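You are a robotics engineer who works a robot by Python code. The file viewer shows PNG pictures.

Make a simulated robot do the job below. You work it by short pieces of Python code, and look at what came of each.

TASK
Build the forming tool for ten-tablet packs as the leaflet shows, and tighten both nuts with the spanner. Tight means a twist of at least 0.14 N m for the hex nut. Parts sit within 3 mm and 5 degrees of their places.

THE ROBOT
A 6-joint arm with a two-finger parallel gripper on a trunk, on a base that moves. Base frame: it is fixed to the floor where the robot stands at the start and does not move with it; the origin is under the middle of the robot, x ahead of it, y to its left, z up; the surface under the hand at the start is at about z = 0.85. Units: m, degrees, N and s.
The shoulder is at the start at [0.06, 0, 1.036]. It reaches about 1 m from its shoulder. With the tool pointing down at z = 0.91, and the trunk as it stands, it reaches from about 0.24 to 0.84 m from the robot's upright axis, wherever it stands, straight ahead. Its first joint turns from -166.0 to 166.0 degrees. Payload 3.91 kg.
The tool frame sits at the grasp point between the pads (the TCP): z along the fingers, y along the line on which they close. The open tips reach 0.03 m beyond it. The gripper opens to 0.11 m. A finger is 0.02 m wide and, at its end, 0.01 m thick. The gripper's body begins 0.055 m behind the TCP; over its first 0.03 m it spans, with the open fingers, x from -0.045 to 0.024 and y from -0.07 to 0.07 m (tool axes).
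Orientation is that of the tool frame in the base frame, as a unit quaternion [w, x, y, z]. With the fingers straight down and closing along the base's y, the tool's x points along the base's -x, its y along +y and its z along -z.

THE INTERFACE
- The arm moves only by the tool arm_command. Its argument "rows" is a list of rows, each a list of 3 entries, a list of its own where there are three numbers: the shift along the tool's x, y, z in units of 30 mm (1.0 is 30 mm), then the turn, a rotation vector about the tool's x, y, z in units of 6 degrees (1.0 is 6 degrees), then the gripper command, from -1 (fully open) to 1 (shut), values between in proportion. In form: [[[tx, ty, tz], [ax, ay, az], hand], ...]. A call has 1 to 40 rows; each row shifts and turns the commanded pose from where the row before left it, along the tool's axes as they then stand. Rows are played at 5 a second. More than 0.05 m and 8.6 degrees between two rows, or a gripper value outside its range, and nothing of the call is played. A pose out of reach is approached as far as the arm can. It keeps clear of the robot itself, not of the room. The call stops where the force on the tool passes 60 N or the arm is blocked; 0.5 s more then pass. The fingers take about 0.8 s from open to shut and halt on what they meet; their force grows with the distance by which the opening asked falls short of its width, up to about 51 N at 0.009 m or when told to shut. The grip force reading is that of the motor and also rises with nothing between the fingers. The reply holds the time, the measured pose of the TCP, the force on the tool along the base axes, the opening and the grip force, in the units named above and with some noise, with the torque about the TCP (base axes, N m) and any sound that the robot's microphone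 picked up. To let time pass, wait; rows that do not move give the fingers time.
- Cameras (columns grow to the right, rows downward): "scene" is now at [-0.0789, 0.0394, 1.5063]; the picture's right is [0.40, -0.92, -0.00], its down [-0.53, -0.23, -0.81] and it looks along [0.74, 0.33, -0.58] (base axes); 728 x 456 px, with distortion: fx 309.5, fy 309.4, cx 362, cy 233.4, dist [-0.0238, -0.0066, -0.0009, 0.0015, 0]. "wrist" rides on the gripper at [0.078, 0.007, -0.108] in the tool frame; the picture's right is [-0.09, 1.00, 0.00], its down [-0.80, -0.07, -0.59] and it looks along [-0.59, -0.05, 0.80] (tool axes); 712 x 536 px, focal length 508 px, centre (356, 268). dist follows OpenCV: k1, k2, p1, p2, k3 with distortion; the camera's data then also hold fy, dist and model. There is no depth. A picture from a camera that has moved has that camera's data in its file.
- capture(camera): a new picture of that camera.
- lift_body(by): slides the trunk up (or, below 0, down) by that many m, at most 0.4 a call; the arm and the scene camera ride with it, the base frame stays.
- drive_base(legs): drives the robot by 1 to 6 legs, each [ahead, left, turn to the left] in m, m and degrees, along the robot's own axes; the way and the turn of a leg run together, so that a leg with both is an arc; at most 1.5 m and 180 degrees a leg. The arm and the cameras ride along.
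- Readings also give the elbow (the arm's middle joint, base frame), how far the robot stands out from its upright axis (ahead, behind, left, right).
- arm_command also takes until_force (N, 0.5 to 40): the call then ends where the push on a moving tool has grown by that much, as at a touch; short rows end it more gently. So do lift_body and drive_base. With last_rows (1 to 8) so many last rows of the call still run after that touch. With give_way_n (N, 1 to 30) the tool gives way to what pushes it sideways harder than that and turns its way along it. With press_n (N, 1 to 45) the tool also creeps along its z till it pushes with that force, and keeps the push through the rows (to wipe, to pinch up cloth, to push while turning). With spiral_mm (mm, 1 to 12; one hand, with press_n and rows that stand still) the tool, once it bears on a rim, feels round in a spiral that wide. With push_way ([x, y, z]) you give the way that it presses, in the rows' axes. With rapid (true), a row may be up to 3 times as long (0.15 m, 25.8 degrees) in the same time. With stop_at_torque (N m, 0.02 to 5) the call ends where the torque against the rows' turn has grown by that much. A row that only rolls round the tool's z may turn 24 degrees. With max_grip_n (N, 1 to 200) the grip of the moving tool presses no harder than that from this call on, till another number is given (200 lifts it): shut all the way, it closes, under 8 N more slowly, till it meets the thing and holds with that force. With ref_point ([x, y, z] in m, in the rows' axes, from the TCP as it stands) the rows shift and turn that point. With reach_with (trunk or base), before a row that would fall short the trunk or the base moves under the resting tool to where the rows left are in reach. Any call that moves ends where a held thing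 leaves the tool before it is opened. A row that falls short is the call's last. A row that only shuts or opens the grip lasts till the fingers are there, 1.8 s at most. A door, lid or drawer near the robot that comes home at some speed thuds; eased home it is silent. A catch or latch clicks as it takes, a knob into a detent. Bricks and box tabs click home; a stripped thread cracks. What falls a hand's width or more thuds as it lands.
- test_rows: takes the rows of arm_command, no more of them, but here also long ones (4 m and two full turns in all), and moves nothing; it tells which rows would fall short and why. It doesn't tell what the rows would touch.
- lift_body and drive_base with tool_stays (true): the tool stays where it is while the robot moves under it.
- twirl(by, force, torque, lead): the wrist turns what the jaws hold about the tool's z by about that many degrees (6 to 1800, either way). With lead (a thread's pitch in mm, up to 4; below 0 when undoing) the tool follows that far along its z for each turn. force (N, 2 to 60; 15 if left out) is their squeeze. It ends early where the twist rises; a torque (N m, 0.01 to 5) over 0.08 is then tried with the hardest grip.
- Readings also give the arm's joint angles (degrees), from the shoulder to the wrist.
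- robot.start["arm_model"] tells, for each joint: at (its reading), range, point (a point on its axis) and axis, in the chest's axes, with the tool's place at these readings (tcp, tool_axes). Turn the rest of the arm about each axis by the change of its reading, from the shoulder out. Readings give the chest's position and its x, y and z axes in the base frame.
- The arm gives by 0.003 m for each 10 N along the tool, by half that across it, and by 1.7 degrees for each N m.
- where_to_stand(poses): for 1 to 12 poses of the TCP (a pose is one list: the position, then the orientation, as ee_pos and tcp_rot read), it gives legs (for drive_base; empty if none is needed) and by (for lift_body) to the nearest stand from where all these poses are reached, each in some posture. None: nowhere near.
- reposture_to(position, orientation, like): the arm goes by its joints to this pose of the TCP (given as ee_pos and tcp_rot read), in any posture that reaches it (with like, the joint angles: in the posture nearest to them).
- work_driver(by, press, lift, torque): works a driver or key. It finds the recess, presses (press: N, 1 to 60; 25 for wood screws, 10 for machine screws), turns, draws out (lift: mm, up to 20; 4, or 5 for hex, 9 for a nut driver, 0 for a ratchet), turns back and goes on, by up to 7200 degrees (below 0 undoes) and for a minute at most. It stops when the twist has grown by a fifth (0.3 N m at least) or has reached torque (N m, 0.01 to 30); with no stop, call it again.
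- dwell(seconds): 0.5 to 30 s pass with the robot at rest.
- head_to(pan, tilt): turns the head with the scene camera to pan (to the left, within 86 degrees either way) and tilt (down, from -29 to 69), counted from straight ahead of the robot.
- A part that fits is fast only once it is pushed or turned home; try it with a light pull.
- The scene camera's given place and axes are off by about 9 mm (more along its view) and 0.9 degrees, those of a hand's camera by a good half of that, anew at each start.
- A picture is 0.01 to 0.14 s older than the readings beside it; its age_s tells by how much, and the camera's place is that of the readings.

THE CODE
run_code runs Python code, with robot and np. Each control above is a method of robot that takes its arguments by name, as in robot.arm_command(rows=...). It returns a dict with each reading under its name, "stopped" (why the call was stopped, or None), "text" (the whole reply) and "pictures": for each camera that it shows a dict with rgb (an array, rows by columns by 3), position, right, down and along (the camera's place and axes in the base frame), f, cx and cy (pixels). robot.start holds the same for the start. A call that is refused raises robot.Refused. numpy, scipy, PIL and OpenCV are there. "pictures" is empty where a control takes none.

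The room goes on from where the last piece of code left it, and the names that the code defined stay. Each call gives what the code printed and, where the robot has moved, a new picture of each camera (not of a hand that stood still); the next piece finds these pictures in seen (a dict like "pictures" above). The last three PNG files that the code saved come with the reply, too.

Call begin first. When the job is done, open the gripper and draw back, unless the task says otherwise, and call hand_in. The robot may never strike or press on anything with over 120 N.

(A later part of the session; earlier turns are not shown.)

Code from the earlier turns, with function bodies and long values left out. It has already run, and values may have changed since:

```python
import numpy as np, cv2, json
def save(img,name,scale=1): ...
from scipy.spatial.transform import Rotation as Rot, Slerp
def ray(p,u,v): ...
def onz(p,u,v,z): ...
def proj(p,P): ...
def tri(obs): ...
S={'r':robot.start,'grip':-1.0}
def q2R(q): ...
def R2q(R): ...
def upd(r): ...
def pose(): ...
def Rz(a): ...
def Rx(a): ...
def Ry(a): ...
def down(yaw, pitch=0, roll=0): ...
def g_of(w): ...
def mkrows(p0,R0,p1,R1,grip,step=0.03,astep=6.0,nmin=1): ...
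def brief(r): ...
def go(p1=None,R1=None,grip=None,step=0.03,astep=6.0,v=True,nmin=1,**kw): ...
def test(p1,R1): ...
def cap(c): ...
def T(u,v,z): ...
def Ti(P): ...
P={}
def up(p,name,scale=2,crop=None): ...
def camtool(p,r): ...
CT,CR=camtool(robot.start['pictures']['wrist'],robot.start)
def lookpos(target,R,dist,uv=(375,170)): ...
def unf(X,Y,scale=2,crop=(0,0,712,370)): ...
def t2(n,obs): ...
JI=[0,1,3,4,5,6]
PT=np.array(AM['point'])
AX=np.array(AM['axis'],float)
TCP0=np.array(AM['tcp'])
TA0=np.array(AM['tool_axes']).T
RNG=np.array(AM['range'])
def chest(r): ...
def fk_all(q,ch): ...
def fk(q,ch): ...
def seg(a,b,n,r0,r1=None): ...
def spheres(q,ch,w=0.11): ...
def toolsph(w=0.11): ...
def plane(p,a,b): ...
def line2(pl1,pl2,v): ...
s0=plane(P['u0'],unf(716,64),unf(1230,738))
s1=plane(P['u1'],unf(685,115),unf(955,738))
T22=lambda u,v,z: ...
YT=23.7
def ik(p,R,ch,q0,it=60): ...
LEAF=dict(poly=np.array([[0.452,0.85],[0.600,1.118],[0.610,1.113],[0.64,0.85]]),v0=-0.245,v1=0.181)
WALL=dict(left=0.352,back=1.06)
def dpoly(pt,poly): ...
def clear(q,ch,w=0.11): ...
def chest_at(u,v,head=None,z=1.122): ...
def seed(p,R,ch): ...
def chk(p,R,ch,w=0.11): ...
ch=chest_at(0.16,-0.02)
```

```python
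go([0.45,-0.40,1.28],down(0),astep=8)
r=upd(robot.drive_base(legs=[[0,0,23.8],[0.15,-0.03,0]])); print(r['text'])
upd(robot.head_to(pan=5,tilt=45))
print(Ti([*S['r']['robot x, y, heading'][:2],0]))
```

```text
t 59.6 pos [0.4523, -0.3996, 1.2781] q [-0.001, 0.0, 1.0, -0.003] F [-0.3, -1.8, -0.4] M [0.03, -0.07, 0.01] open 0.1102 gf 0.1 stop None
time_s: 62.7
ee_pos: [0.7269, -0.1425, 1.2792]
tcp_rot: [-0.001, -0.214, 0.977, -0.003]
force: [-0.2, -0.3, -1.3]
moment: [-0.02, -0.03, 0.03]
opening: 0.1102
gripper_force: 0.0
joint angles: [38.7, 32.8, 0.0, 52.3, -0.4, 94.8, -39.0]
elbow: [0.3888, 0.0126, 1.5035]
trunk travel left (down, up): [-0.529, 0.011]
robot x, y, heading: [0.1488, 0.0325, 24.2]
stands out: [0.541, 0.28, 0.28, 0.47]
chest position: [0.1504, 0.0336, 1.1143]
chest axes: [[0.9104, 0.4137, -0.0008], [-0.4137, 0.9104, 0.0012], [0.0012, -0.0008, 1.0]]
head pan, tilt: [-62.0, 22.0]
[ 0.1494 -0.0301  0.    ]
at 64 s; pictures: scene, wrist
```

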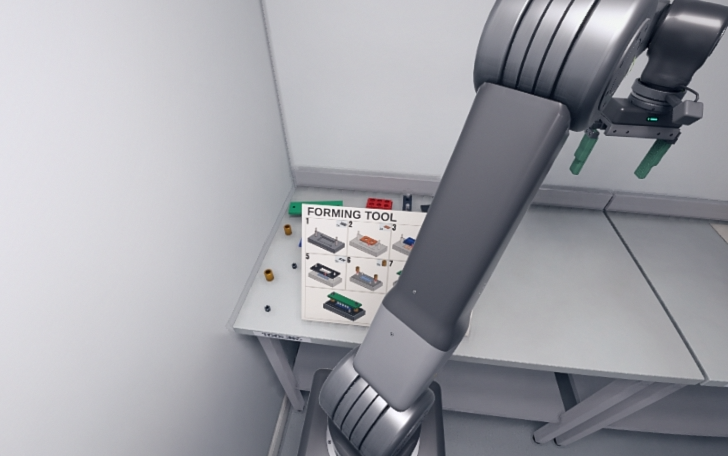

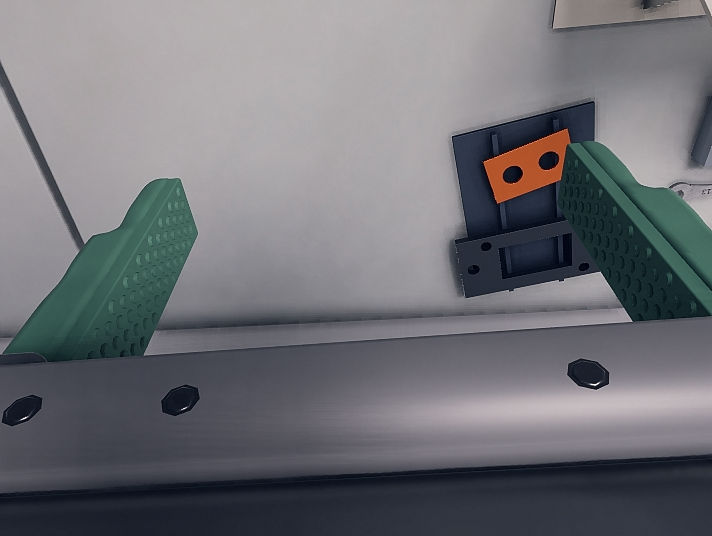

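```python
def pathcheck(p1,R1,p0=None,R0=None,q0=None,w=None):
    r=S['r'];ch=chest(r)
    if p0 is None: p0,R0=pose();q0=np.array(r['joint angles'],float)
    w=max(r['opening'],0.11*(1-S['grip'])/2) if w is None else w
    rv=Rot.from_matrix(R0.T@R1).as_rotvec()
    n=max(1,int(np.linalg.norm(p1-p0)/0.015),int(np.degrees(np.linalg.norm(rv))/6))
    q=q0.copy();ml=(9,0);mw=(9,0);mb=9;me=0
    for t in np.linspace(0,1,n+1)[1:]:
        q,e=ik(p0+(p1-p0)*t,R0@Rot.from_rotvec(rv*t).as_matrix(),ch,q);c=clear(q,ch,w)
        ml=min(ml,c['leaf']);mw=min(mw,c['left']);mb=min(mb,c['back']);me=max(me,e)
    return dict(leaf=(float(ml[0]),ml[1]),left=(float(mw[0]),mw[1]),back=float(mb),err=round(float(me),4),q=q)
def sgo(p1=None,R1=None,margin=0.012,**kw):
    p0,R0=pose();p1=p0 if p1 is None else np.array(p1,float);R1=R0 if R1 is None else R1
    c=pathcheck(p1,R1)
    if min(c['leaf'][0],c['left'][0],c['back'])<margin or c['err']>0.001: raise Exception(f'unsafe {c}')
    return go(p1,R1,**kw)
def D(yaw,pitch=0,roll=0): return down(YT+yaw,pitch,roll)
V={}
def snap(n,show=True,scale=2):
    r=robot.capture(camera='wrist');p=dict(r['pictures']['wrist'])
    rr=r if r.get('ee_pos') is not None else S['r']
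    p['tp']=np.array(rr['ee_pos']);p['tR']=q2R(rr['tcp_rot']);p['q']=rr.get('joint angles');p['open']=rr.get('opening')
    V[n]=p
    if show: up(p,f'{n}.png',scale,(0,0,712,370))
    return p
print(robot.capture(camera='wrist').keys())
sgo(T(0.76,-0.36,1.20),D(90),astep=8)
sgo(T(0.72,-0.36,1.08),D(120,-10))
snap('c0')
sgo(T(0.76,-0.2,1.10),D(90))
R=D(90);sgo(lookpos(T(0.743,0.038,0.89),R,0.30),R); snap('c1')
R=D(170);sgo(lookpos(T(0.743,0.038,0.89),R,0.30),R); snap('c2')
```

```text
dict_keys(['stopped', 'text', 'taken', 'pictures'])
t 67.4 pos [0.8379, -0.0241, 1.2] q [0.001, 0.837, -0.546, 0.0] F [0.3, -0.3, 0.5] M [0.03, 0.02, 0.01] open 0.1102 gf 0.2 stop None
t 69.0 pos [0.8045, -0.0402, 1.0792] q [-0.027, 0.947, -0.309, -0.082] F [0.4, -0.6, -0.1] M [0.01, 0.0, 0.02] open 0.1102 gf 0.0 stop None
t 70.6 pos [0.7763, 0.1272, 1.0982] q [-0.002, 0.835, -0.55, -0.001] F [-0.6, 0.2, 0.4] M [0.01, 0.03, 0.0] open 0.1102 gf 0.1 stop None
t 73.0 pos [0.6911, 0.2862, 1.0553] q [0.001, 0.839, -0.544, 0.0] F [-0.2, 0.5, -0.6] M [0.0, 0.01, 0.02] open 0.1102 gf 0.0 stop None
t 76.3 pos [0.717, 0.3485, 1.0492] q [0.003, 0.993, 0.119, 0.0] F [0.1, -0.3, 0.1] M [-0.02, -0.01, -0.01] open 0.1102 gf 0.1 stop None
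at 76 s; pictures: scene, wrist, c0.png, c1.png, c2.png
```

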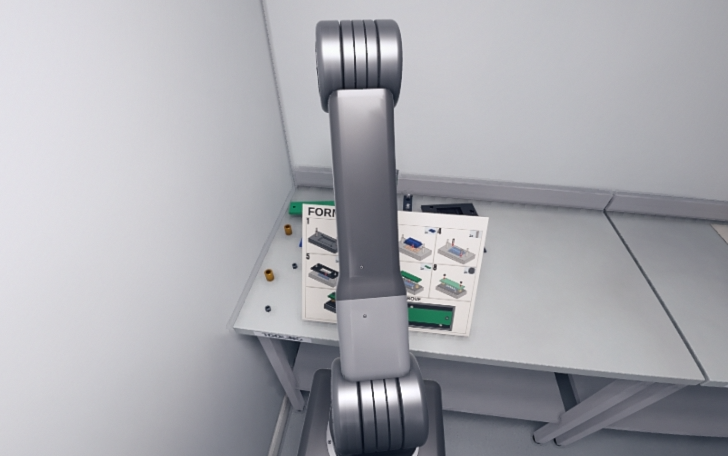

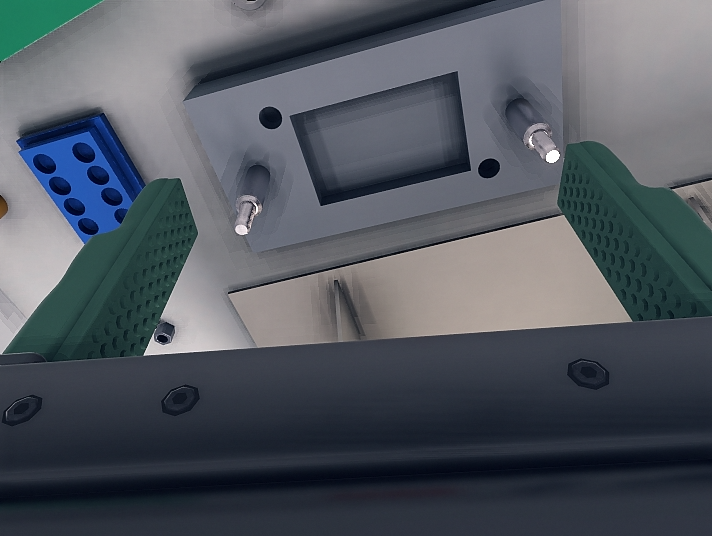

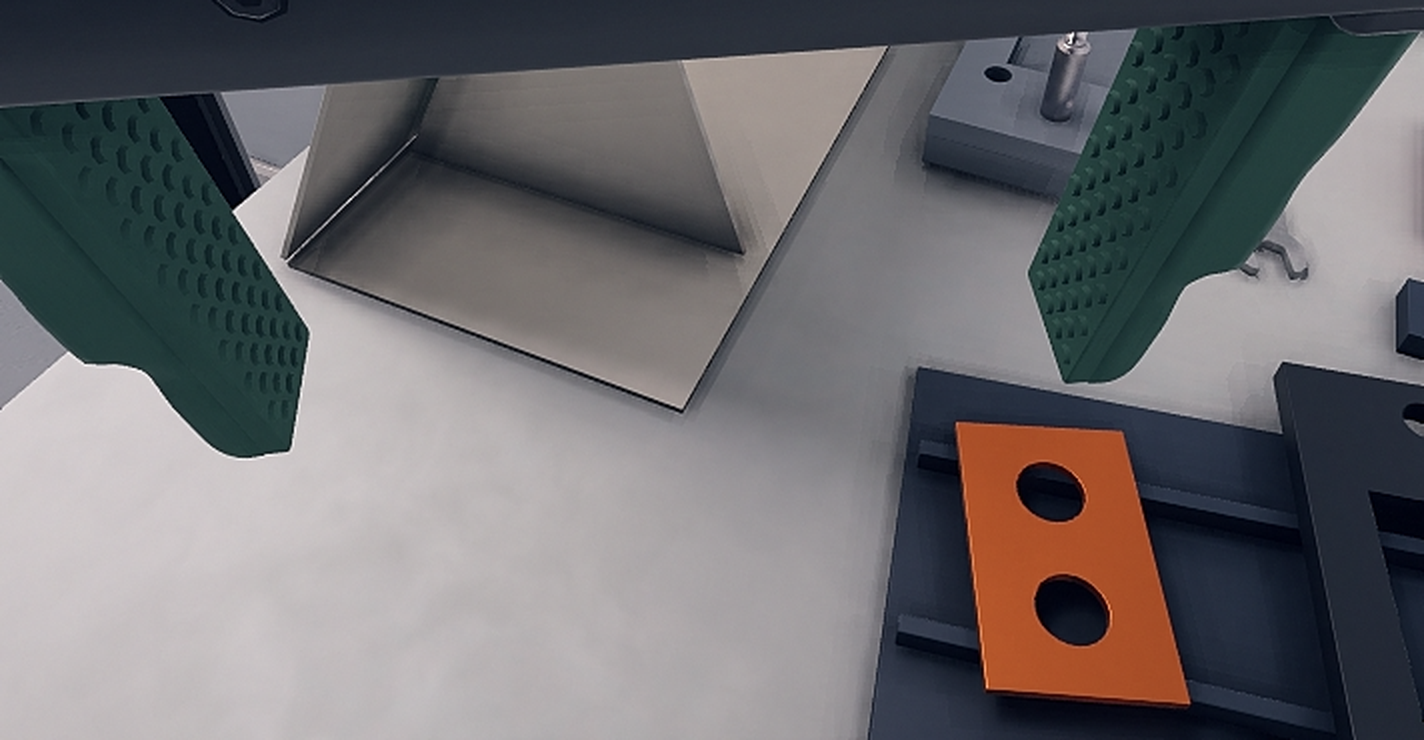

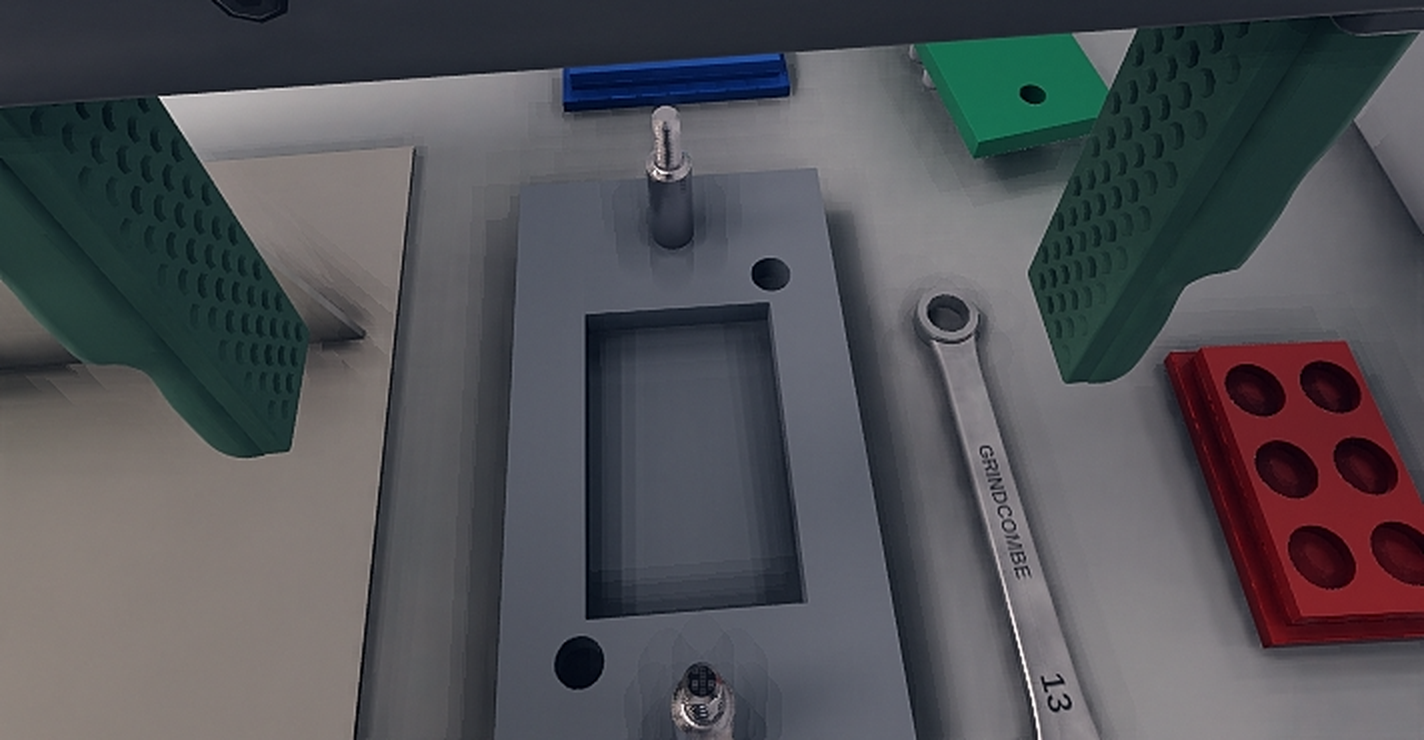

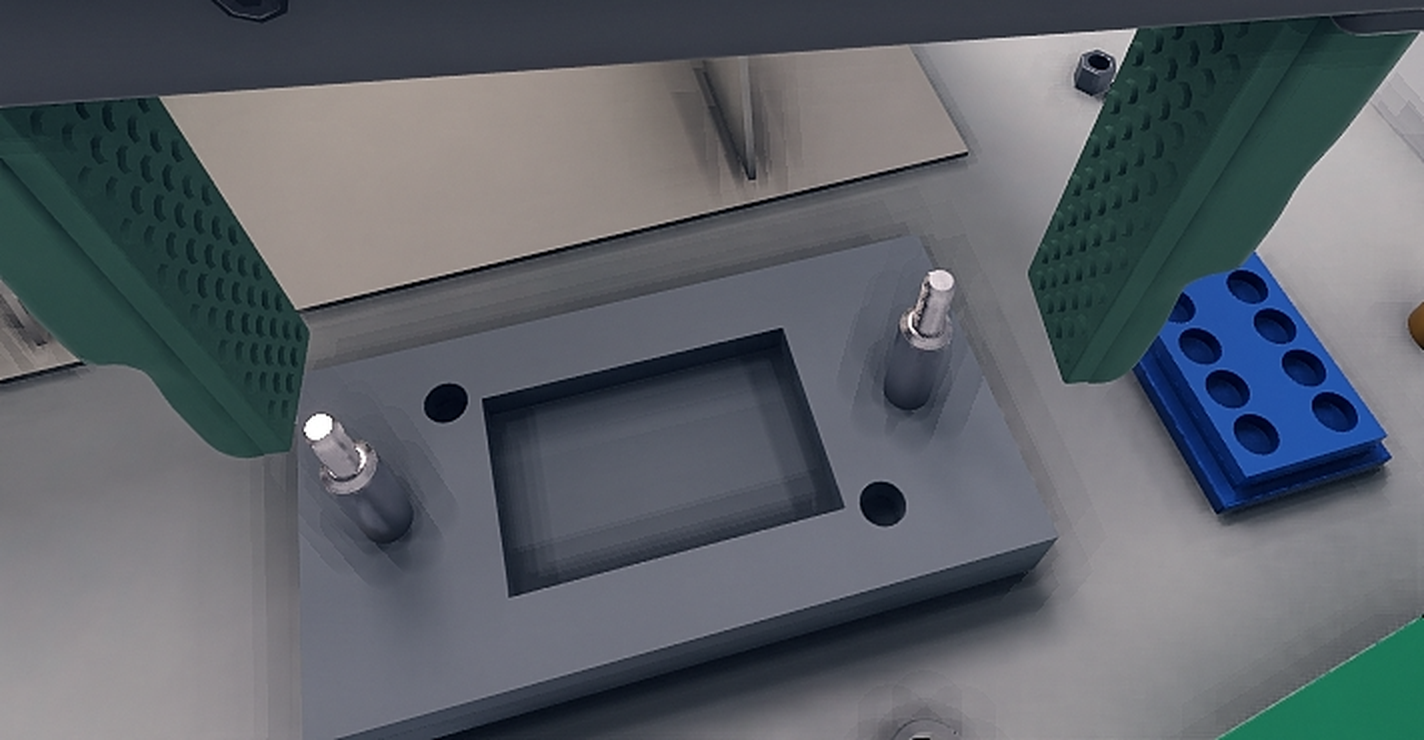

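```python
print(robot.capture(camera='wrist')['text'])
for i in range(6):
    r=upd(robot.dwell(seconds=0.5)); p=cap('wrist')
    print(r['ee_pos'],r['tcp_rot'],r['joint angles'],r['force'],r['moment'],r['chest position'],p['position'],p['along'],p['right'])
print(r['text'])
```

```text
taken
[0.7168, 0.3485, 1.0489] [0.003, 0.993, 0.118, 0.0] [-11.6, 46.1, 0.0, 68.1, -0.3, 66.0, -157.4] [0.1, 1.3, -0.3] [-0.02, -0.02, 0.04] [0.1508, 0.0354, 1.1137] [0.7913 0.3615 1.1581] [-0.5887 -0.0929 -0.803 ] [ 0.1471 -0.9891  0.0064]
[0.7168, 0.3485, 1.049] [0.003, 0.993, 0.118, 0.0] [-11.5, 46.1, 0.0, 68.1, -0.3, 66.0, -157.4] [-1.0, 0.3, 0.5] [-0.03, 0.0, -0.02] [0.1508, 0.0354, 1.1137] [0.7914 0.3615 1.1582] [-0.5887 -0.0926 -0.803 ] [ 0.1467 -0.9891  0.0063]
[0.7168, 0.3485, 1.049] [0.003, 0.993, 0.118, 0.0] [-11.5, 46.1, 0.0, 68.1, -0.3, 66.0, -157.4] [0.5, -0.4, -0.2] [-0.03, 0.0, 0.0] [0.1508, 0.0354, 1.1137] [0.7914 0.3615 1.1582] [-0.5887 -0.0926 -0.803 ] [ 0.1467 -0.9891  0.0064]
[0.7168, 0.3485, 1.049] [0.003, 0.993, 0.118, 0.0] [-11.5, 46.1, 0.0, 68.1, -0.3, 66.0, -157.4] [0.2, 0.9, 0.5] [0.05, 0.02, -0.03] [0.1508, 0.0354, 1.1137] [0.7914 0.3615 1.1581] [-0.5887 -0.0926 -0.803 ] [ 0.1467 -0.9891  0.0064]
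[0.7168, 0.3485, 1.049] [0.003, 0.993, 0.118, 0.0] [-11.5, 46.1, 0.0, 68.1, -0.3, 66.0, -157.4] [-0.1, 0.4, 1.1] [0.02, 0.02, 0.01] [0.1508, 0.0354, 1.1137] [0.7914 0.3615 1.1582] [-0.5887 -0.0926 -0.803 ] [ 0.1467 -0.9891  0.0064]
[0.7168, 0.3485, 1.049] [0.003, 0.993, 0.118, 0.0] [-11.5, 46.1, 0.0, 68.1, -0.3, 66.0, -157.4] [-0.1, 0.0, -0.5] [0.01, -0.05, 0.01] [0.1508, 0.0354, 1.1137] [0.7914 0.3615 1.1581] [-0.5887 -0.0926 -0.803 ] [ 0.1467 -0.9891  0.0064]
time_s: 79.3
ee_pos: [0.7168, 0.3485, 1.049]
tcp_rot: [0.003, 0.993, 0.118, 0.0]
force: [-0.1, 0.0, -0.5]
mean force: [0.5, -0.16, 0.02]
moment: [0.01, -0.05, 0.01]
opening: 0.1102
gripper_force: 0.1
joint angles: [-11.5, 46.1, 0.0, 68.1, -0.3, 66.0, -157.4]
elbow: [0.4262, 0.2223, 1.4482]
trunk travel left (down, up): [-0.529, 0.011]
robot x, y, heading: [0.1489, 0.0325, 24.2]
stands out: [0.748, 0.28, 0.28, 0.28]
chest position: [0.1508, 0.0354, 1.1137]
chest axes: [[0.9104, 0.4137, -0.0016], [-0.4137, 0.9104, -0.0003], [0.0013, 0.001, 1.0]]
head pan, tilt: [4.9, 44.9]
at 79 s; pictures: scene, wrist
```

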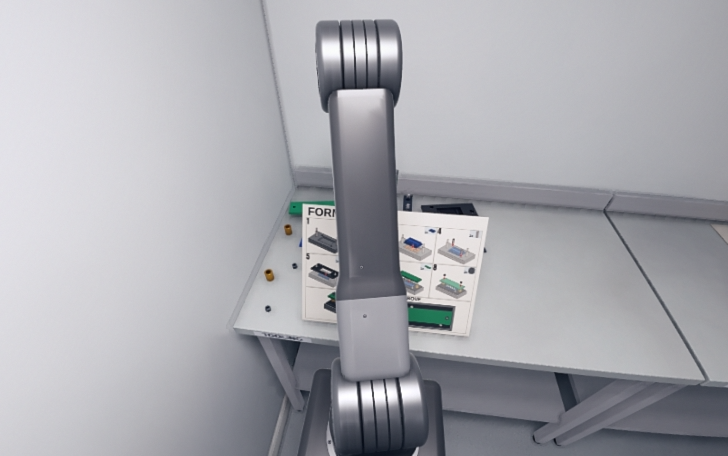

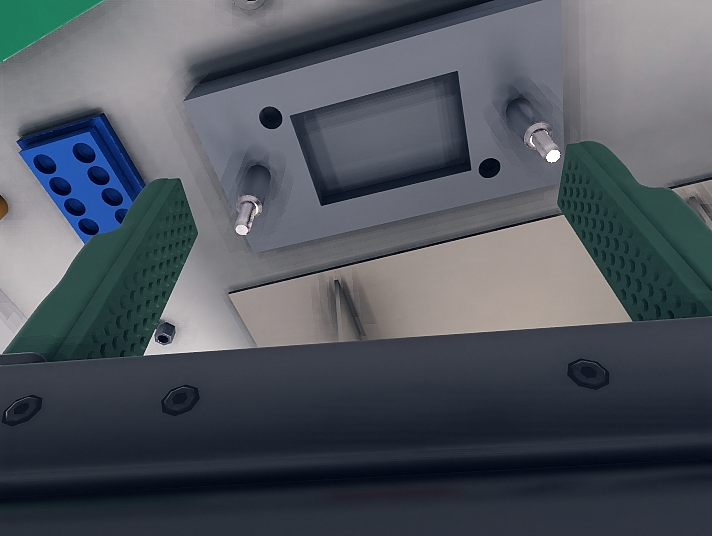

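```python
def snap(n,show=True,scale=2,wait=0.5):
    if wait: upd(robot.dwell(seconds=wait))
    p=dict(cap('wrist'));rr=S['r']
    p['tp']=np.array(rr['ee_pos']);p['tR']=q2R(rr['tcp_rot']);p['q']=rr.get('joint angles');p['open']=rr.get('opening')
    V[n]=p
    if show: up(p,f'{n}.png',scale,(0,0,712,370))
    return p
snap('c2',False)
B0=T(0.743,0.038,0.885)
for n,(yaw,pit,rol,dist,uv) in dict(c3=(135,0,0,0.27,(375,170)),c4=(90,10,0,0.26,(375,150)),c1=(90,0,0,0.34,(375,170)),c5=(55,0,0,0.28,(375,170)),c6=(10,12,0,0.27,(375,170)),c7=(-55,0,0,0.28,(375,170)),c8=(-90,0,0,0.26,(375,170)),c9=(-135,0,0,0.3,(375,140)),c10=(-135,-15,8,0.3,(375,220))).items():
    R=D(yaw,pit,rol);p=lookpos(B0,R,dist,uv)
    try:
        sgo(p,R,v=False,astep=8);s=snap(n,False);print(n,Ti(s['tp']),camtool(s,S['r'])[0],s['q'])
    except Exception as e: print(n,Ti(p),e)
def sheet(names,fn,cols=3,crop=(0,0,712,370),imgs=None):
    ims=[V[n]['rgb'][crop[1]:crop[3],crop[0]:crop[2]] for n in names] if imgs is None else imgs
    while len(ims)%cols: ims.append(np.zeros_like(ims[0]))
    save(np.vstack([np.hstack(ims[i:i+cols]) for i in range(0,len(ims),cols)]),fn)
sheet([n for n in V if n!='c0'],'sheet.png',2)
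```

```text
c3 [0.7744 0.017  1.0186] [ 0.0777  0.0071 -0.1088] [-10.3, 46.0, 0.0, 74.1, 0.3, 60.0, -124.4]
c4 [0.7486 0.034  1.0157] [ 0.078   0.0076 -0.1096] [-16.2, 44.6, 0.0, 80.3, -11.5, 58.1, -66.4]
c1 [ 0.7504 -0.0298  1.0824] [ 0.0765  0.0064 -0.1085] [-6.0, 38.4, 0.0, 76.0, -0.2, 65.7, -83.0]
c5 [ 0.725  -0.0037  1.0273] [ 0.0783  0.0085 -0.1079] [-9.3, 39.9, 0.0, 84.1, 0.1, 55.8, -45.2]
c6 [0.7319 0.0316 1.0238] [ 0.0772  0.006  -0.109 ] [-12.6, 46.1, 0.0, 73.6, 0.9, 72.2, 2.8]
c7 [0.7127 0.0697 1.0279] [ 0.0782  0.0064 -0.1084] [-17.5, 39.6, 0.0, 84.4, 0.2, 56.0, 73.2]
c8 [0.7373 0.0743 1.0103] [ 0.0767  0.0054 -0.1092] [-17.1, 43.6, 0.0, 80.5, 0.0, 55.9, 107.8]
c9 [0.7634 0.0685 1.0541] [ 0.0779  0.0061 -0.1084] [-15.9, 42.6, 0.0, 73.7, -0.1, 63.4, 151.6]
c10 [0.8359 0.1064 1.0065] [ 0.078   0.0072 -0.1095] [-17.1, 63.3, 0.0, 42.6, 0.4, 91.0, 154.2]
at 99 s; pictures: scene, wrist, sheet.png
```

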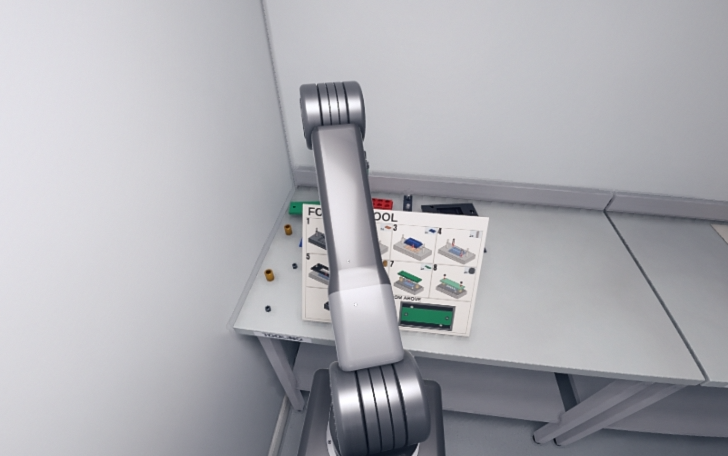

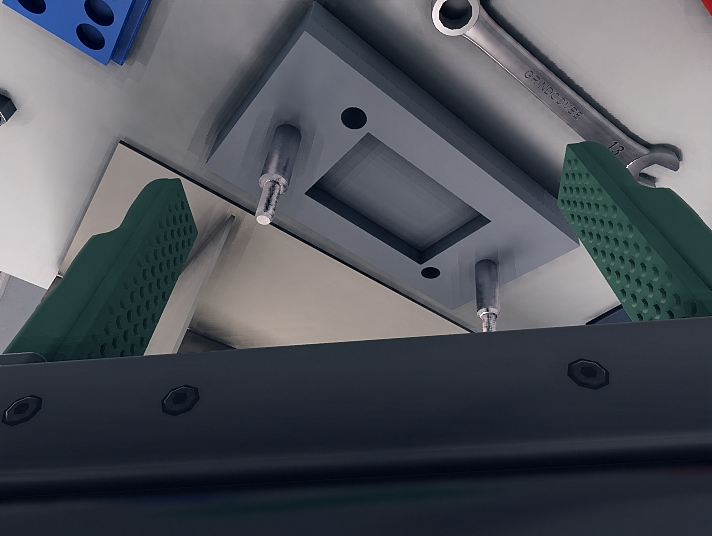

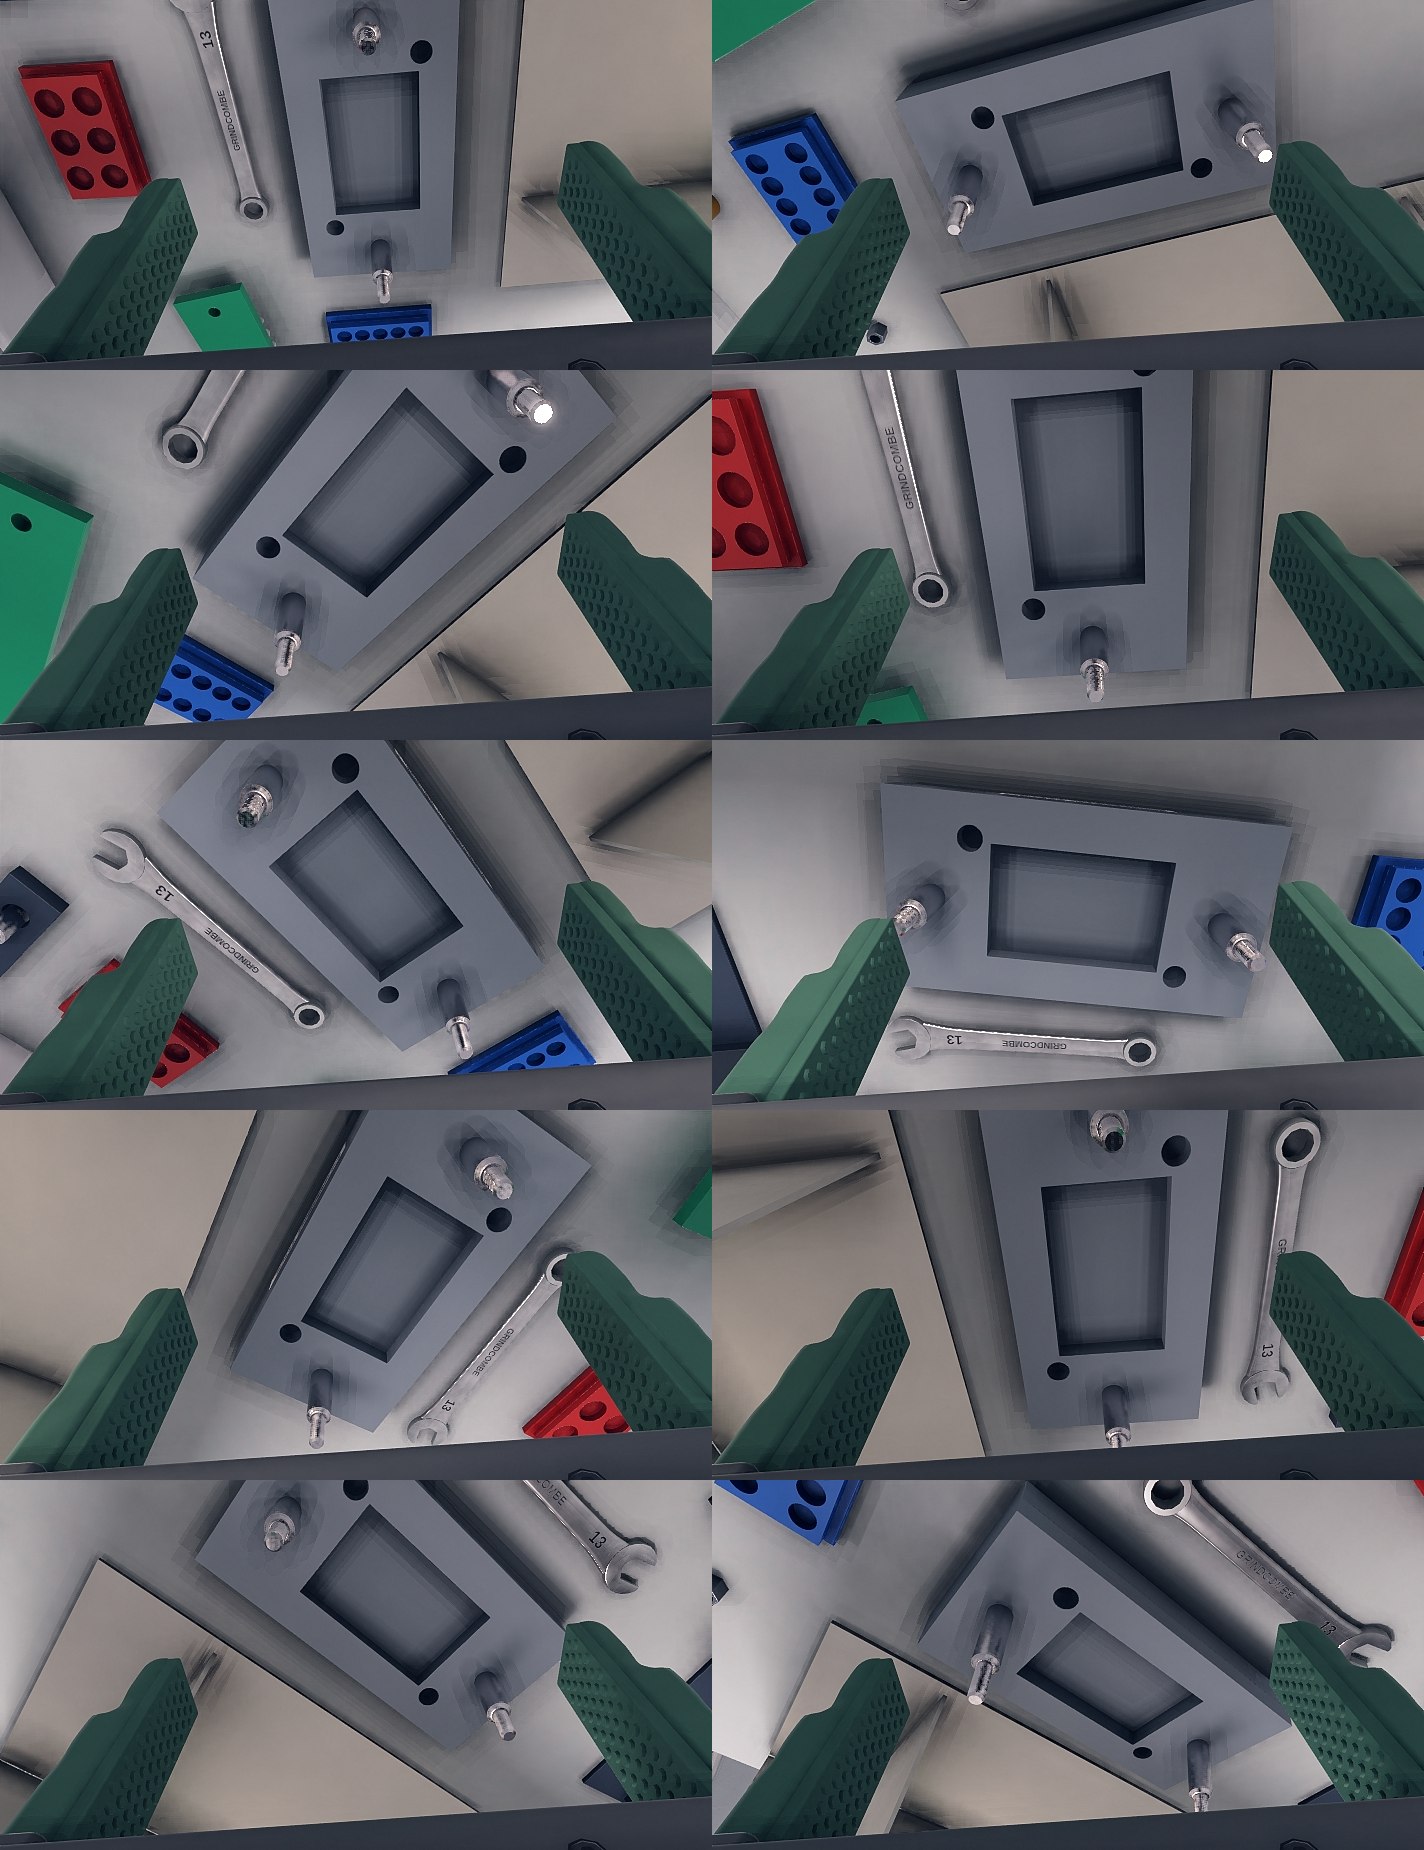

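```python
from scipy.optimize import least_squares
from scipy.ndimage import map_coordinates, gaussian_filter
CL={'c1':dict(FR=(419,71),BR=(320,79),BL=(336,215),FL=(419,208),hF=(421,51),hB=(335,227)),
'c2':dict(hB=(270,118),hF=(489,168),BL=(290,115),BR=(458,71),FR=(470,170),FL=(322,205)),
'c3':dict(hF=(512,89),hB=(268,177),BR=(406,17),FR=(493,104),FL=(368,228),BL=(283,164)),
'c4':dict(hB=(321,239),BR=(298,29),FR=(430,17),FL=(432,213),BL=(322,221)),
'c5':dict(hF=(345,28),hB=(388,254),FR=(358,50),BR=(269,123),BL=(380,243),FL=(462,186)),
'c6':dict(hF=(257,98),hB=(462,236),FR=(279,104),FL=(463,123),BL=(451,231),BR=(275,216)),
'c7':dict(hB=(498,109),hF=(290,223),FL=(387,66),BL=(483,116),BR=(388,252),FR=(301,209)),
'c8':dict(hB=(464,41),hF=(346,261),FL=(329,76),BL=(459,66),BR=(452,239),FR=(347,245)),
'c9':dict(hB=(355,7),hF=(428,216),BL=(371,24),BR=(490,138),FR=(422,205),FL=(300,111)),
'c10':dict(hB=(353,118),hF=(430,272),BL=(368,132),BR=(492,221),FR=(421,264),FL=(305,193))}
def camR(p): 
    M=np.stack([p['right'],p['down'],p['along']],1);U,_,Vt=np.linalg.svd(M);return U@Vt
def pj(o,R,X,f=508.5,c=(355.5,267.5)):
    Y=(np.atleast_2d(X)-o)@R;return Y[:,:2]/Y[:,2:]*f+c
names=['FR','BR','BL','FL','hF','hB']
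X0=np.array([tri([(V[n],*CL[n][k]) for n in CL if k in CL[n]])[0] for k in names])
def fitcal(mode):
    def cams(x,n):
        p=V[n];dR=Rot.from_rotvec(x[3:6]).as_matrix();Rc=camR(p)
        if mode=='cam': return p['position']+Rc@x[:3],Rc@dR
        if mode=='ee': return p['tp']+p['tR']@CT+Rc@x[:3],Rc@dR
    def res(x):
        X=x[6:].reshape(-1,3);out=[]
        for n in CL:
            o,R=cams(x,n)
            for k in CL[n]: out.append(pj(o,R,X[names.index(k)])[0]-CL[n][k])
        return np.concatenate(out)
    s=least_squares(res,np.r_[np.zeros(6),X0.ravel()]);print(mode,'rms',np.sqrt(np.mean(s.fun**2)),s.x[:3],np.degrees(s.x[3:6]));print(s.x[6:].reshape(-1,3)@Rz(YT));return s
s1=fitcal('cam');s2=fitcal('ee')
```

```text
cam rms 1.4119476391224517 [-0.0071 -0.0002  0.0215] [0.3009 0.5922 0.4013]
[[ 0.7196 -0.0121  0.8746]
 [ 0.7758 -0.013   0.8744]
 [ 0.7764  0.077   0.8737]
 [ 0.7205  0.0766  0.8746]
 [ 0.718  -0.0223  0.8745]
 [ 0.7782  0.0863  0.8745]]
ee rms 1.4784245062839148 [-0.0057  0.005  -0.0002] [-0.2811  0.1656  0.169 ]
[[ 0.7193 -0.015   0.8828]
 [ 0.7787 -0.0159  0.8825]
 [ 0.7793  0.0795  0.8817]
 [ 0.7201  0.0791  0.8826]
 [ 0.7176 -0.0259  0.8827]
 [ 0.7812  0.0894  0.8826]]
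at 99 s; pictures: none, as the robot has not moved
```

```python
def rectpts(a,b,z=0,n=None,c=(0,0),inset=0.003,sp=0.002):
    P_=[];Tn=[]
    for (x0,y0),(x1,y1) in [((-a,-b),(a,-b)),((a,-b),(a,b)),((a,b),(-a,b)),((-a,b),(-a,-b))]:
        L=np.hypot(x1-x0,y1-y0);m=n or max(3,int(L/sp))
        for t in np.linspace(inset/L,1-inset/L,m): P_.append([c[0]+x0+(x1-x0)*t,c[1]+y0+(y1-y0)*t,z]);Tn.append([(x1-x0)/L,(y1-y0)/L,0])
    return np.array(P_),np.array(Tn)
def circpts(cx,cy,r,z=0,n=24):
    a=np.linspace(0,2*np.pi,n,endpoint=False)
    return np.c_[cx+r*np.cos(a),cy+r*np.sin(a),np.full(n,z)],np.c_[-np.sin(a),np.cos(a),np.zeros(n)]
def cat(*L): return np.vstack([l[0] for l in L]),np.vstack([l[1] for l in L])
def gmask(p):
    # True where the scene (not the hand) is seen
    if 'mask' in p: return p['mask']
    h,w=p['rgb'].shape[:2];vv,uu=np.mgrid[:h,:w];m=vv<(362-uu*0.0655-4)
    im=cv2.GaussianBlur(p['rgb'],(0,0),1).astype(float)
    o,R=np.array([0.078,0.007,-0.109]),CR
    fm=np.zeros((h,w),np.uint8)
    if 'CAL' in globals(): o,R=CAL['t'],CAL['R']
    for s in (-1,1):
        y0=s*p['open']/2
        pts=[[x,y0+s*dy,z] for x in(-0.0105,0.0105) for dy,z in ((-0.0005,0.031),(0.0105,0.031),(0.017,0),(0.017,-0.05),(-0.0005,-0.05))]
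        cv2.fillConvexPoly(fm,cv2.convexHull(pj(o,R,np.array(pts)).astype(np.int32)),1)
    fm=cv2.dilate(fm,np.ones((5,5) if 'CAL' in globals() else (41,41),np.uint8))
    return m&(fm==0)
def edges(p,uv,nrm,rng=4,thr=3.0,pol=None,mask=None,sig=0.7):
    key=f'sm{sig}'
    if key not in p: p[key]=[gaussian_filter(p['rgb'][...,c].astype(float),sig) for c in range(3)]
    s=np.arange(-rng-1,rng+1.01,0.25);tn=np.c_[-nrm[:,1],nrm[:,0]]
    prof=0
    for k in (-1,0,1):
        xy=uv[:,None,:]+s[None,:,None]*nrm[:,None,:]+k*tn[:,None,:]
        prof=prof+np.stack([map_coordinates(c,[xy[...,1],xy[...,0]],order=1,mode='nearest') for c in p[key]],-1)/3
    g=(prof[:,4:]-prof[:,:-4]);sc=s[2:-2]
    mag=np.linalg.norm(g,axis=2)/np.sqrt(3)
    if pol is not None:
        pl=np.broadcast_to(np.asarray(pol,float),(len(uv),));sg=np.sign(g.sum(2))
        mag=np.where((pl[:,None]==0)|(sg==pl[:,None]),mag,0)
    i=mag[:,2:-2].argmax(1)+2;ar=np.arange(len(uv));m=mag[ar,i]
    a,b=mag[ar,i-2],mag[ar,i+2];off=np.clip(0.5*(a-b)/(a-2*m+b-1e-9),-1,1)*0.5
    d=sc[i]+off;e=uv+d[:,None]*nrm
    mask=gmask(p) if mask is None else mask
    ok=(m>thr)&(i>2)&(i<len(sc)-3)&(e[:,0]>2)&(e[:,0]<709)&(e[:,1]>2)&(e[:,1]<533)
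    ok&=mask[np.clip(e[:,1],0,535).astype(int),np.clip(e[:,0],0,711).astype(int)]
    return e,ok
def match(p,o,R,X,Tn,rng=4,thr=3.0,pol=None,mask=None):
    uv=pj(o,R,X);t=pj(o,R,X+Tn*1e-4)-uv;t/=np.linalg.norm(t,axis=1)[:,None]+1e-12
    nrm=np.c_[t[:,1],-t[:,0]];e,ok=edges(p,uv,nrm,rng,thr,pol,mask);return e,nrm,ok
def basemodel(g):
    a,b,hx,hy,r=g[:5]
    return cat(rectpts(a,b,n=24),circpts(-hx,-hy,r),circpts(hx,hy,r))
g0=np.array([0.029,0.046,0.031,0.056,0.006])
PO={}
for n in CL:
    M=dict(FR=(-g0[0],-g0[1],0),BR=(g0[0],-g0[1],0),BL=(g0[0],g0[1],0),FL=(-g0[0],g0[1],0),hF=(-g0[2],-g0[3],0),hB=(g0[2],g0[3],0))
    x0=np.r_[Ti(V[n]['position'])-[0.749,0.032,0.88],Rot.from_matrix(Rz(-YT)@camR(V[n])).as_rotvec()]
    PO[n]=least_squares(lambda x:np.concatenate([pj(x[:3],Rot.from_rotvec(x[3:]).as_matrix(),np.array(M[k],float))[0]-CL[n][k] for k in CL[n]]),x0).x
g=g0.copy();NM=list(CL)
for it,rng in enumerate((4,3,2)):
    X,Tn=basemodel(g);MT={n:match(V[n],PO[n][:3],Rot.from_rotvec(PO[n][3:]).as_matrix(),X,Tn,rng) for n in NM}
    def res(x):
        X,_=basemodel(np.r_[x[0],0.046,x[1:4]]);out=[]
        for i,n in enumerate(NM):
            y=x[4+6*i:10+6*i];e,nr,ok=MT[n];out.append(((pj(y[:3],Rot.from_rotvec(y[3:]).as_matrix(),X)-e)*nr).sum(1)[ok])
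        return np.concatenate(out)
    s=least_squares(res,np.r_[g[0],g[2:5],np.concatenate([PO[n] for n in NM])],loss='soft_l1',f_scale=0.3,x_scale='jac')
    g=np.r_[s.x[0],0.046,s.x[1:4]]
    for i,n in enumerate(NM): PO[n]=s.x[4+6*i:10+6*i]
    print(np.sqrt(np.mean(s.fun**2)),np.median(abs(s.fun)),len(s.fun),g*1000)
for n in NM:
    Rc=Rz(YT)@Rot.from_rotvec(PO[n][3:]).as_matrix()
    print(n,np.degrees(Rot.from_matrix(camR(V[n]).T@Rc).as_rotvec()),np.degrees(Rot.from_matrix(camR(V[n]).T@V[n]['tR']@CR).as_rotvec()))
```

```text
0.17207644349125162 0.06370492530486405 1411 [29.1895 46.     30.6315 56.3195  6.2629]
0.12950588017060596 0.056952194711771195 1411 [29.1815 46.     30.6255 56.3159  6.2797]
0.1290903515634296 0.05594516046943061 1412 [29.1829 46.     30.6249 56.3163  6.28  ]
c1 [ 0.2968  0.4432 -0.4189] [-0.0208  0.2218 -0.3031]
c2 [-0.2086  0.3957 -0.2621] [ 0.0968  0.1238 -0.1907]
c3 [-0.1816  0.2295 -0.2101] [-0.033   0.043  -0.0261]
c4 [-0.0944  0.2093 -0.3743] [-0.148   0.1133 -0.228 ]
c5 [-0.2602  0.5132 -0.2026] [ 0.0992  0.0608 -0.0164]
c6 [-0.0858  0.2721 -0.3503] [ 0.003   0.0638 -0.2014]
c7 [-0.1942  0.4281 -0.2201] [ 0.0396  0.1108 -0.1758]
c8 [-0.1512  0.3616 -0.3063] [ 0.0927 -0.0169 -0.1733]
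c9 [-0.2265  0.536  -0.2153] [-0.1068  0.2767 -0.2357]
c10 [-0.2452  0.6303 -0.1036] [-0.0309  0.0966 -0.0614]
at 99 s; pictures: none, as the robot has not moved
```

```python
sgo(T(0.80,0.0,1.08),D(-90),astep=8,v=False)
sgo(T(0.76,-0.45,1.05),D(-90),astep=8)
for w in (0.11,0.08,0.05,0.025,0.0):
    go(grip=g_of(w),nmin=1,v=False); s=snap(f'f{int(w*1000)}',False); print(w,s['open'],S['r']['gripper_force'])
sheet(['f110','f80','f50','f25','f0'],'sheet.png',2)
save(V['f25']['rgb'][120:370,250:500],'f25.png',5)
```

```text
t 105.0 pos [0.8786, -0.107, 1.0517] q [0.0, 0.546, 0.837, 0.002] F [0.7, -0.1, 0.5] M [-0.01, 0.03, 0.03] open 0.1102 gf 0.1 stop None
0.11 0.1102 0.0
0.08 0.0799 0.1
0.05 0.0499 0.0
0.025 0.0249 0.1
0.0 0.0 38.9
at 111 s; pictures: scene, wrist, sheet.png, f25.png
```

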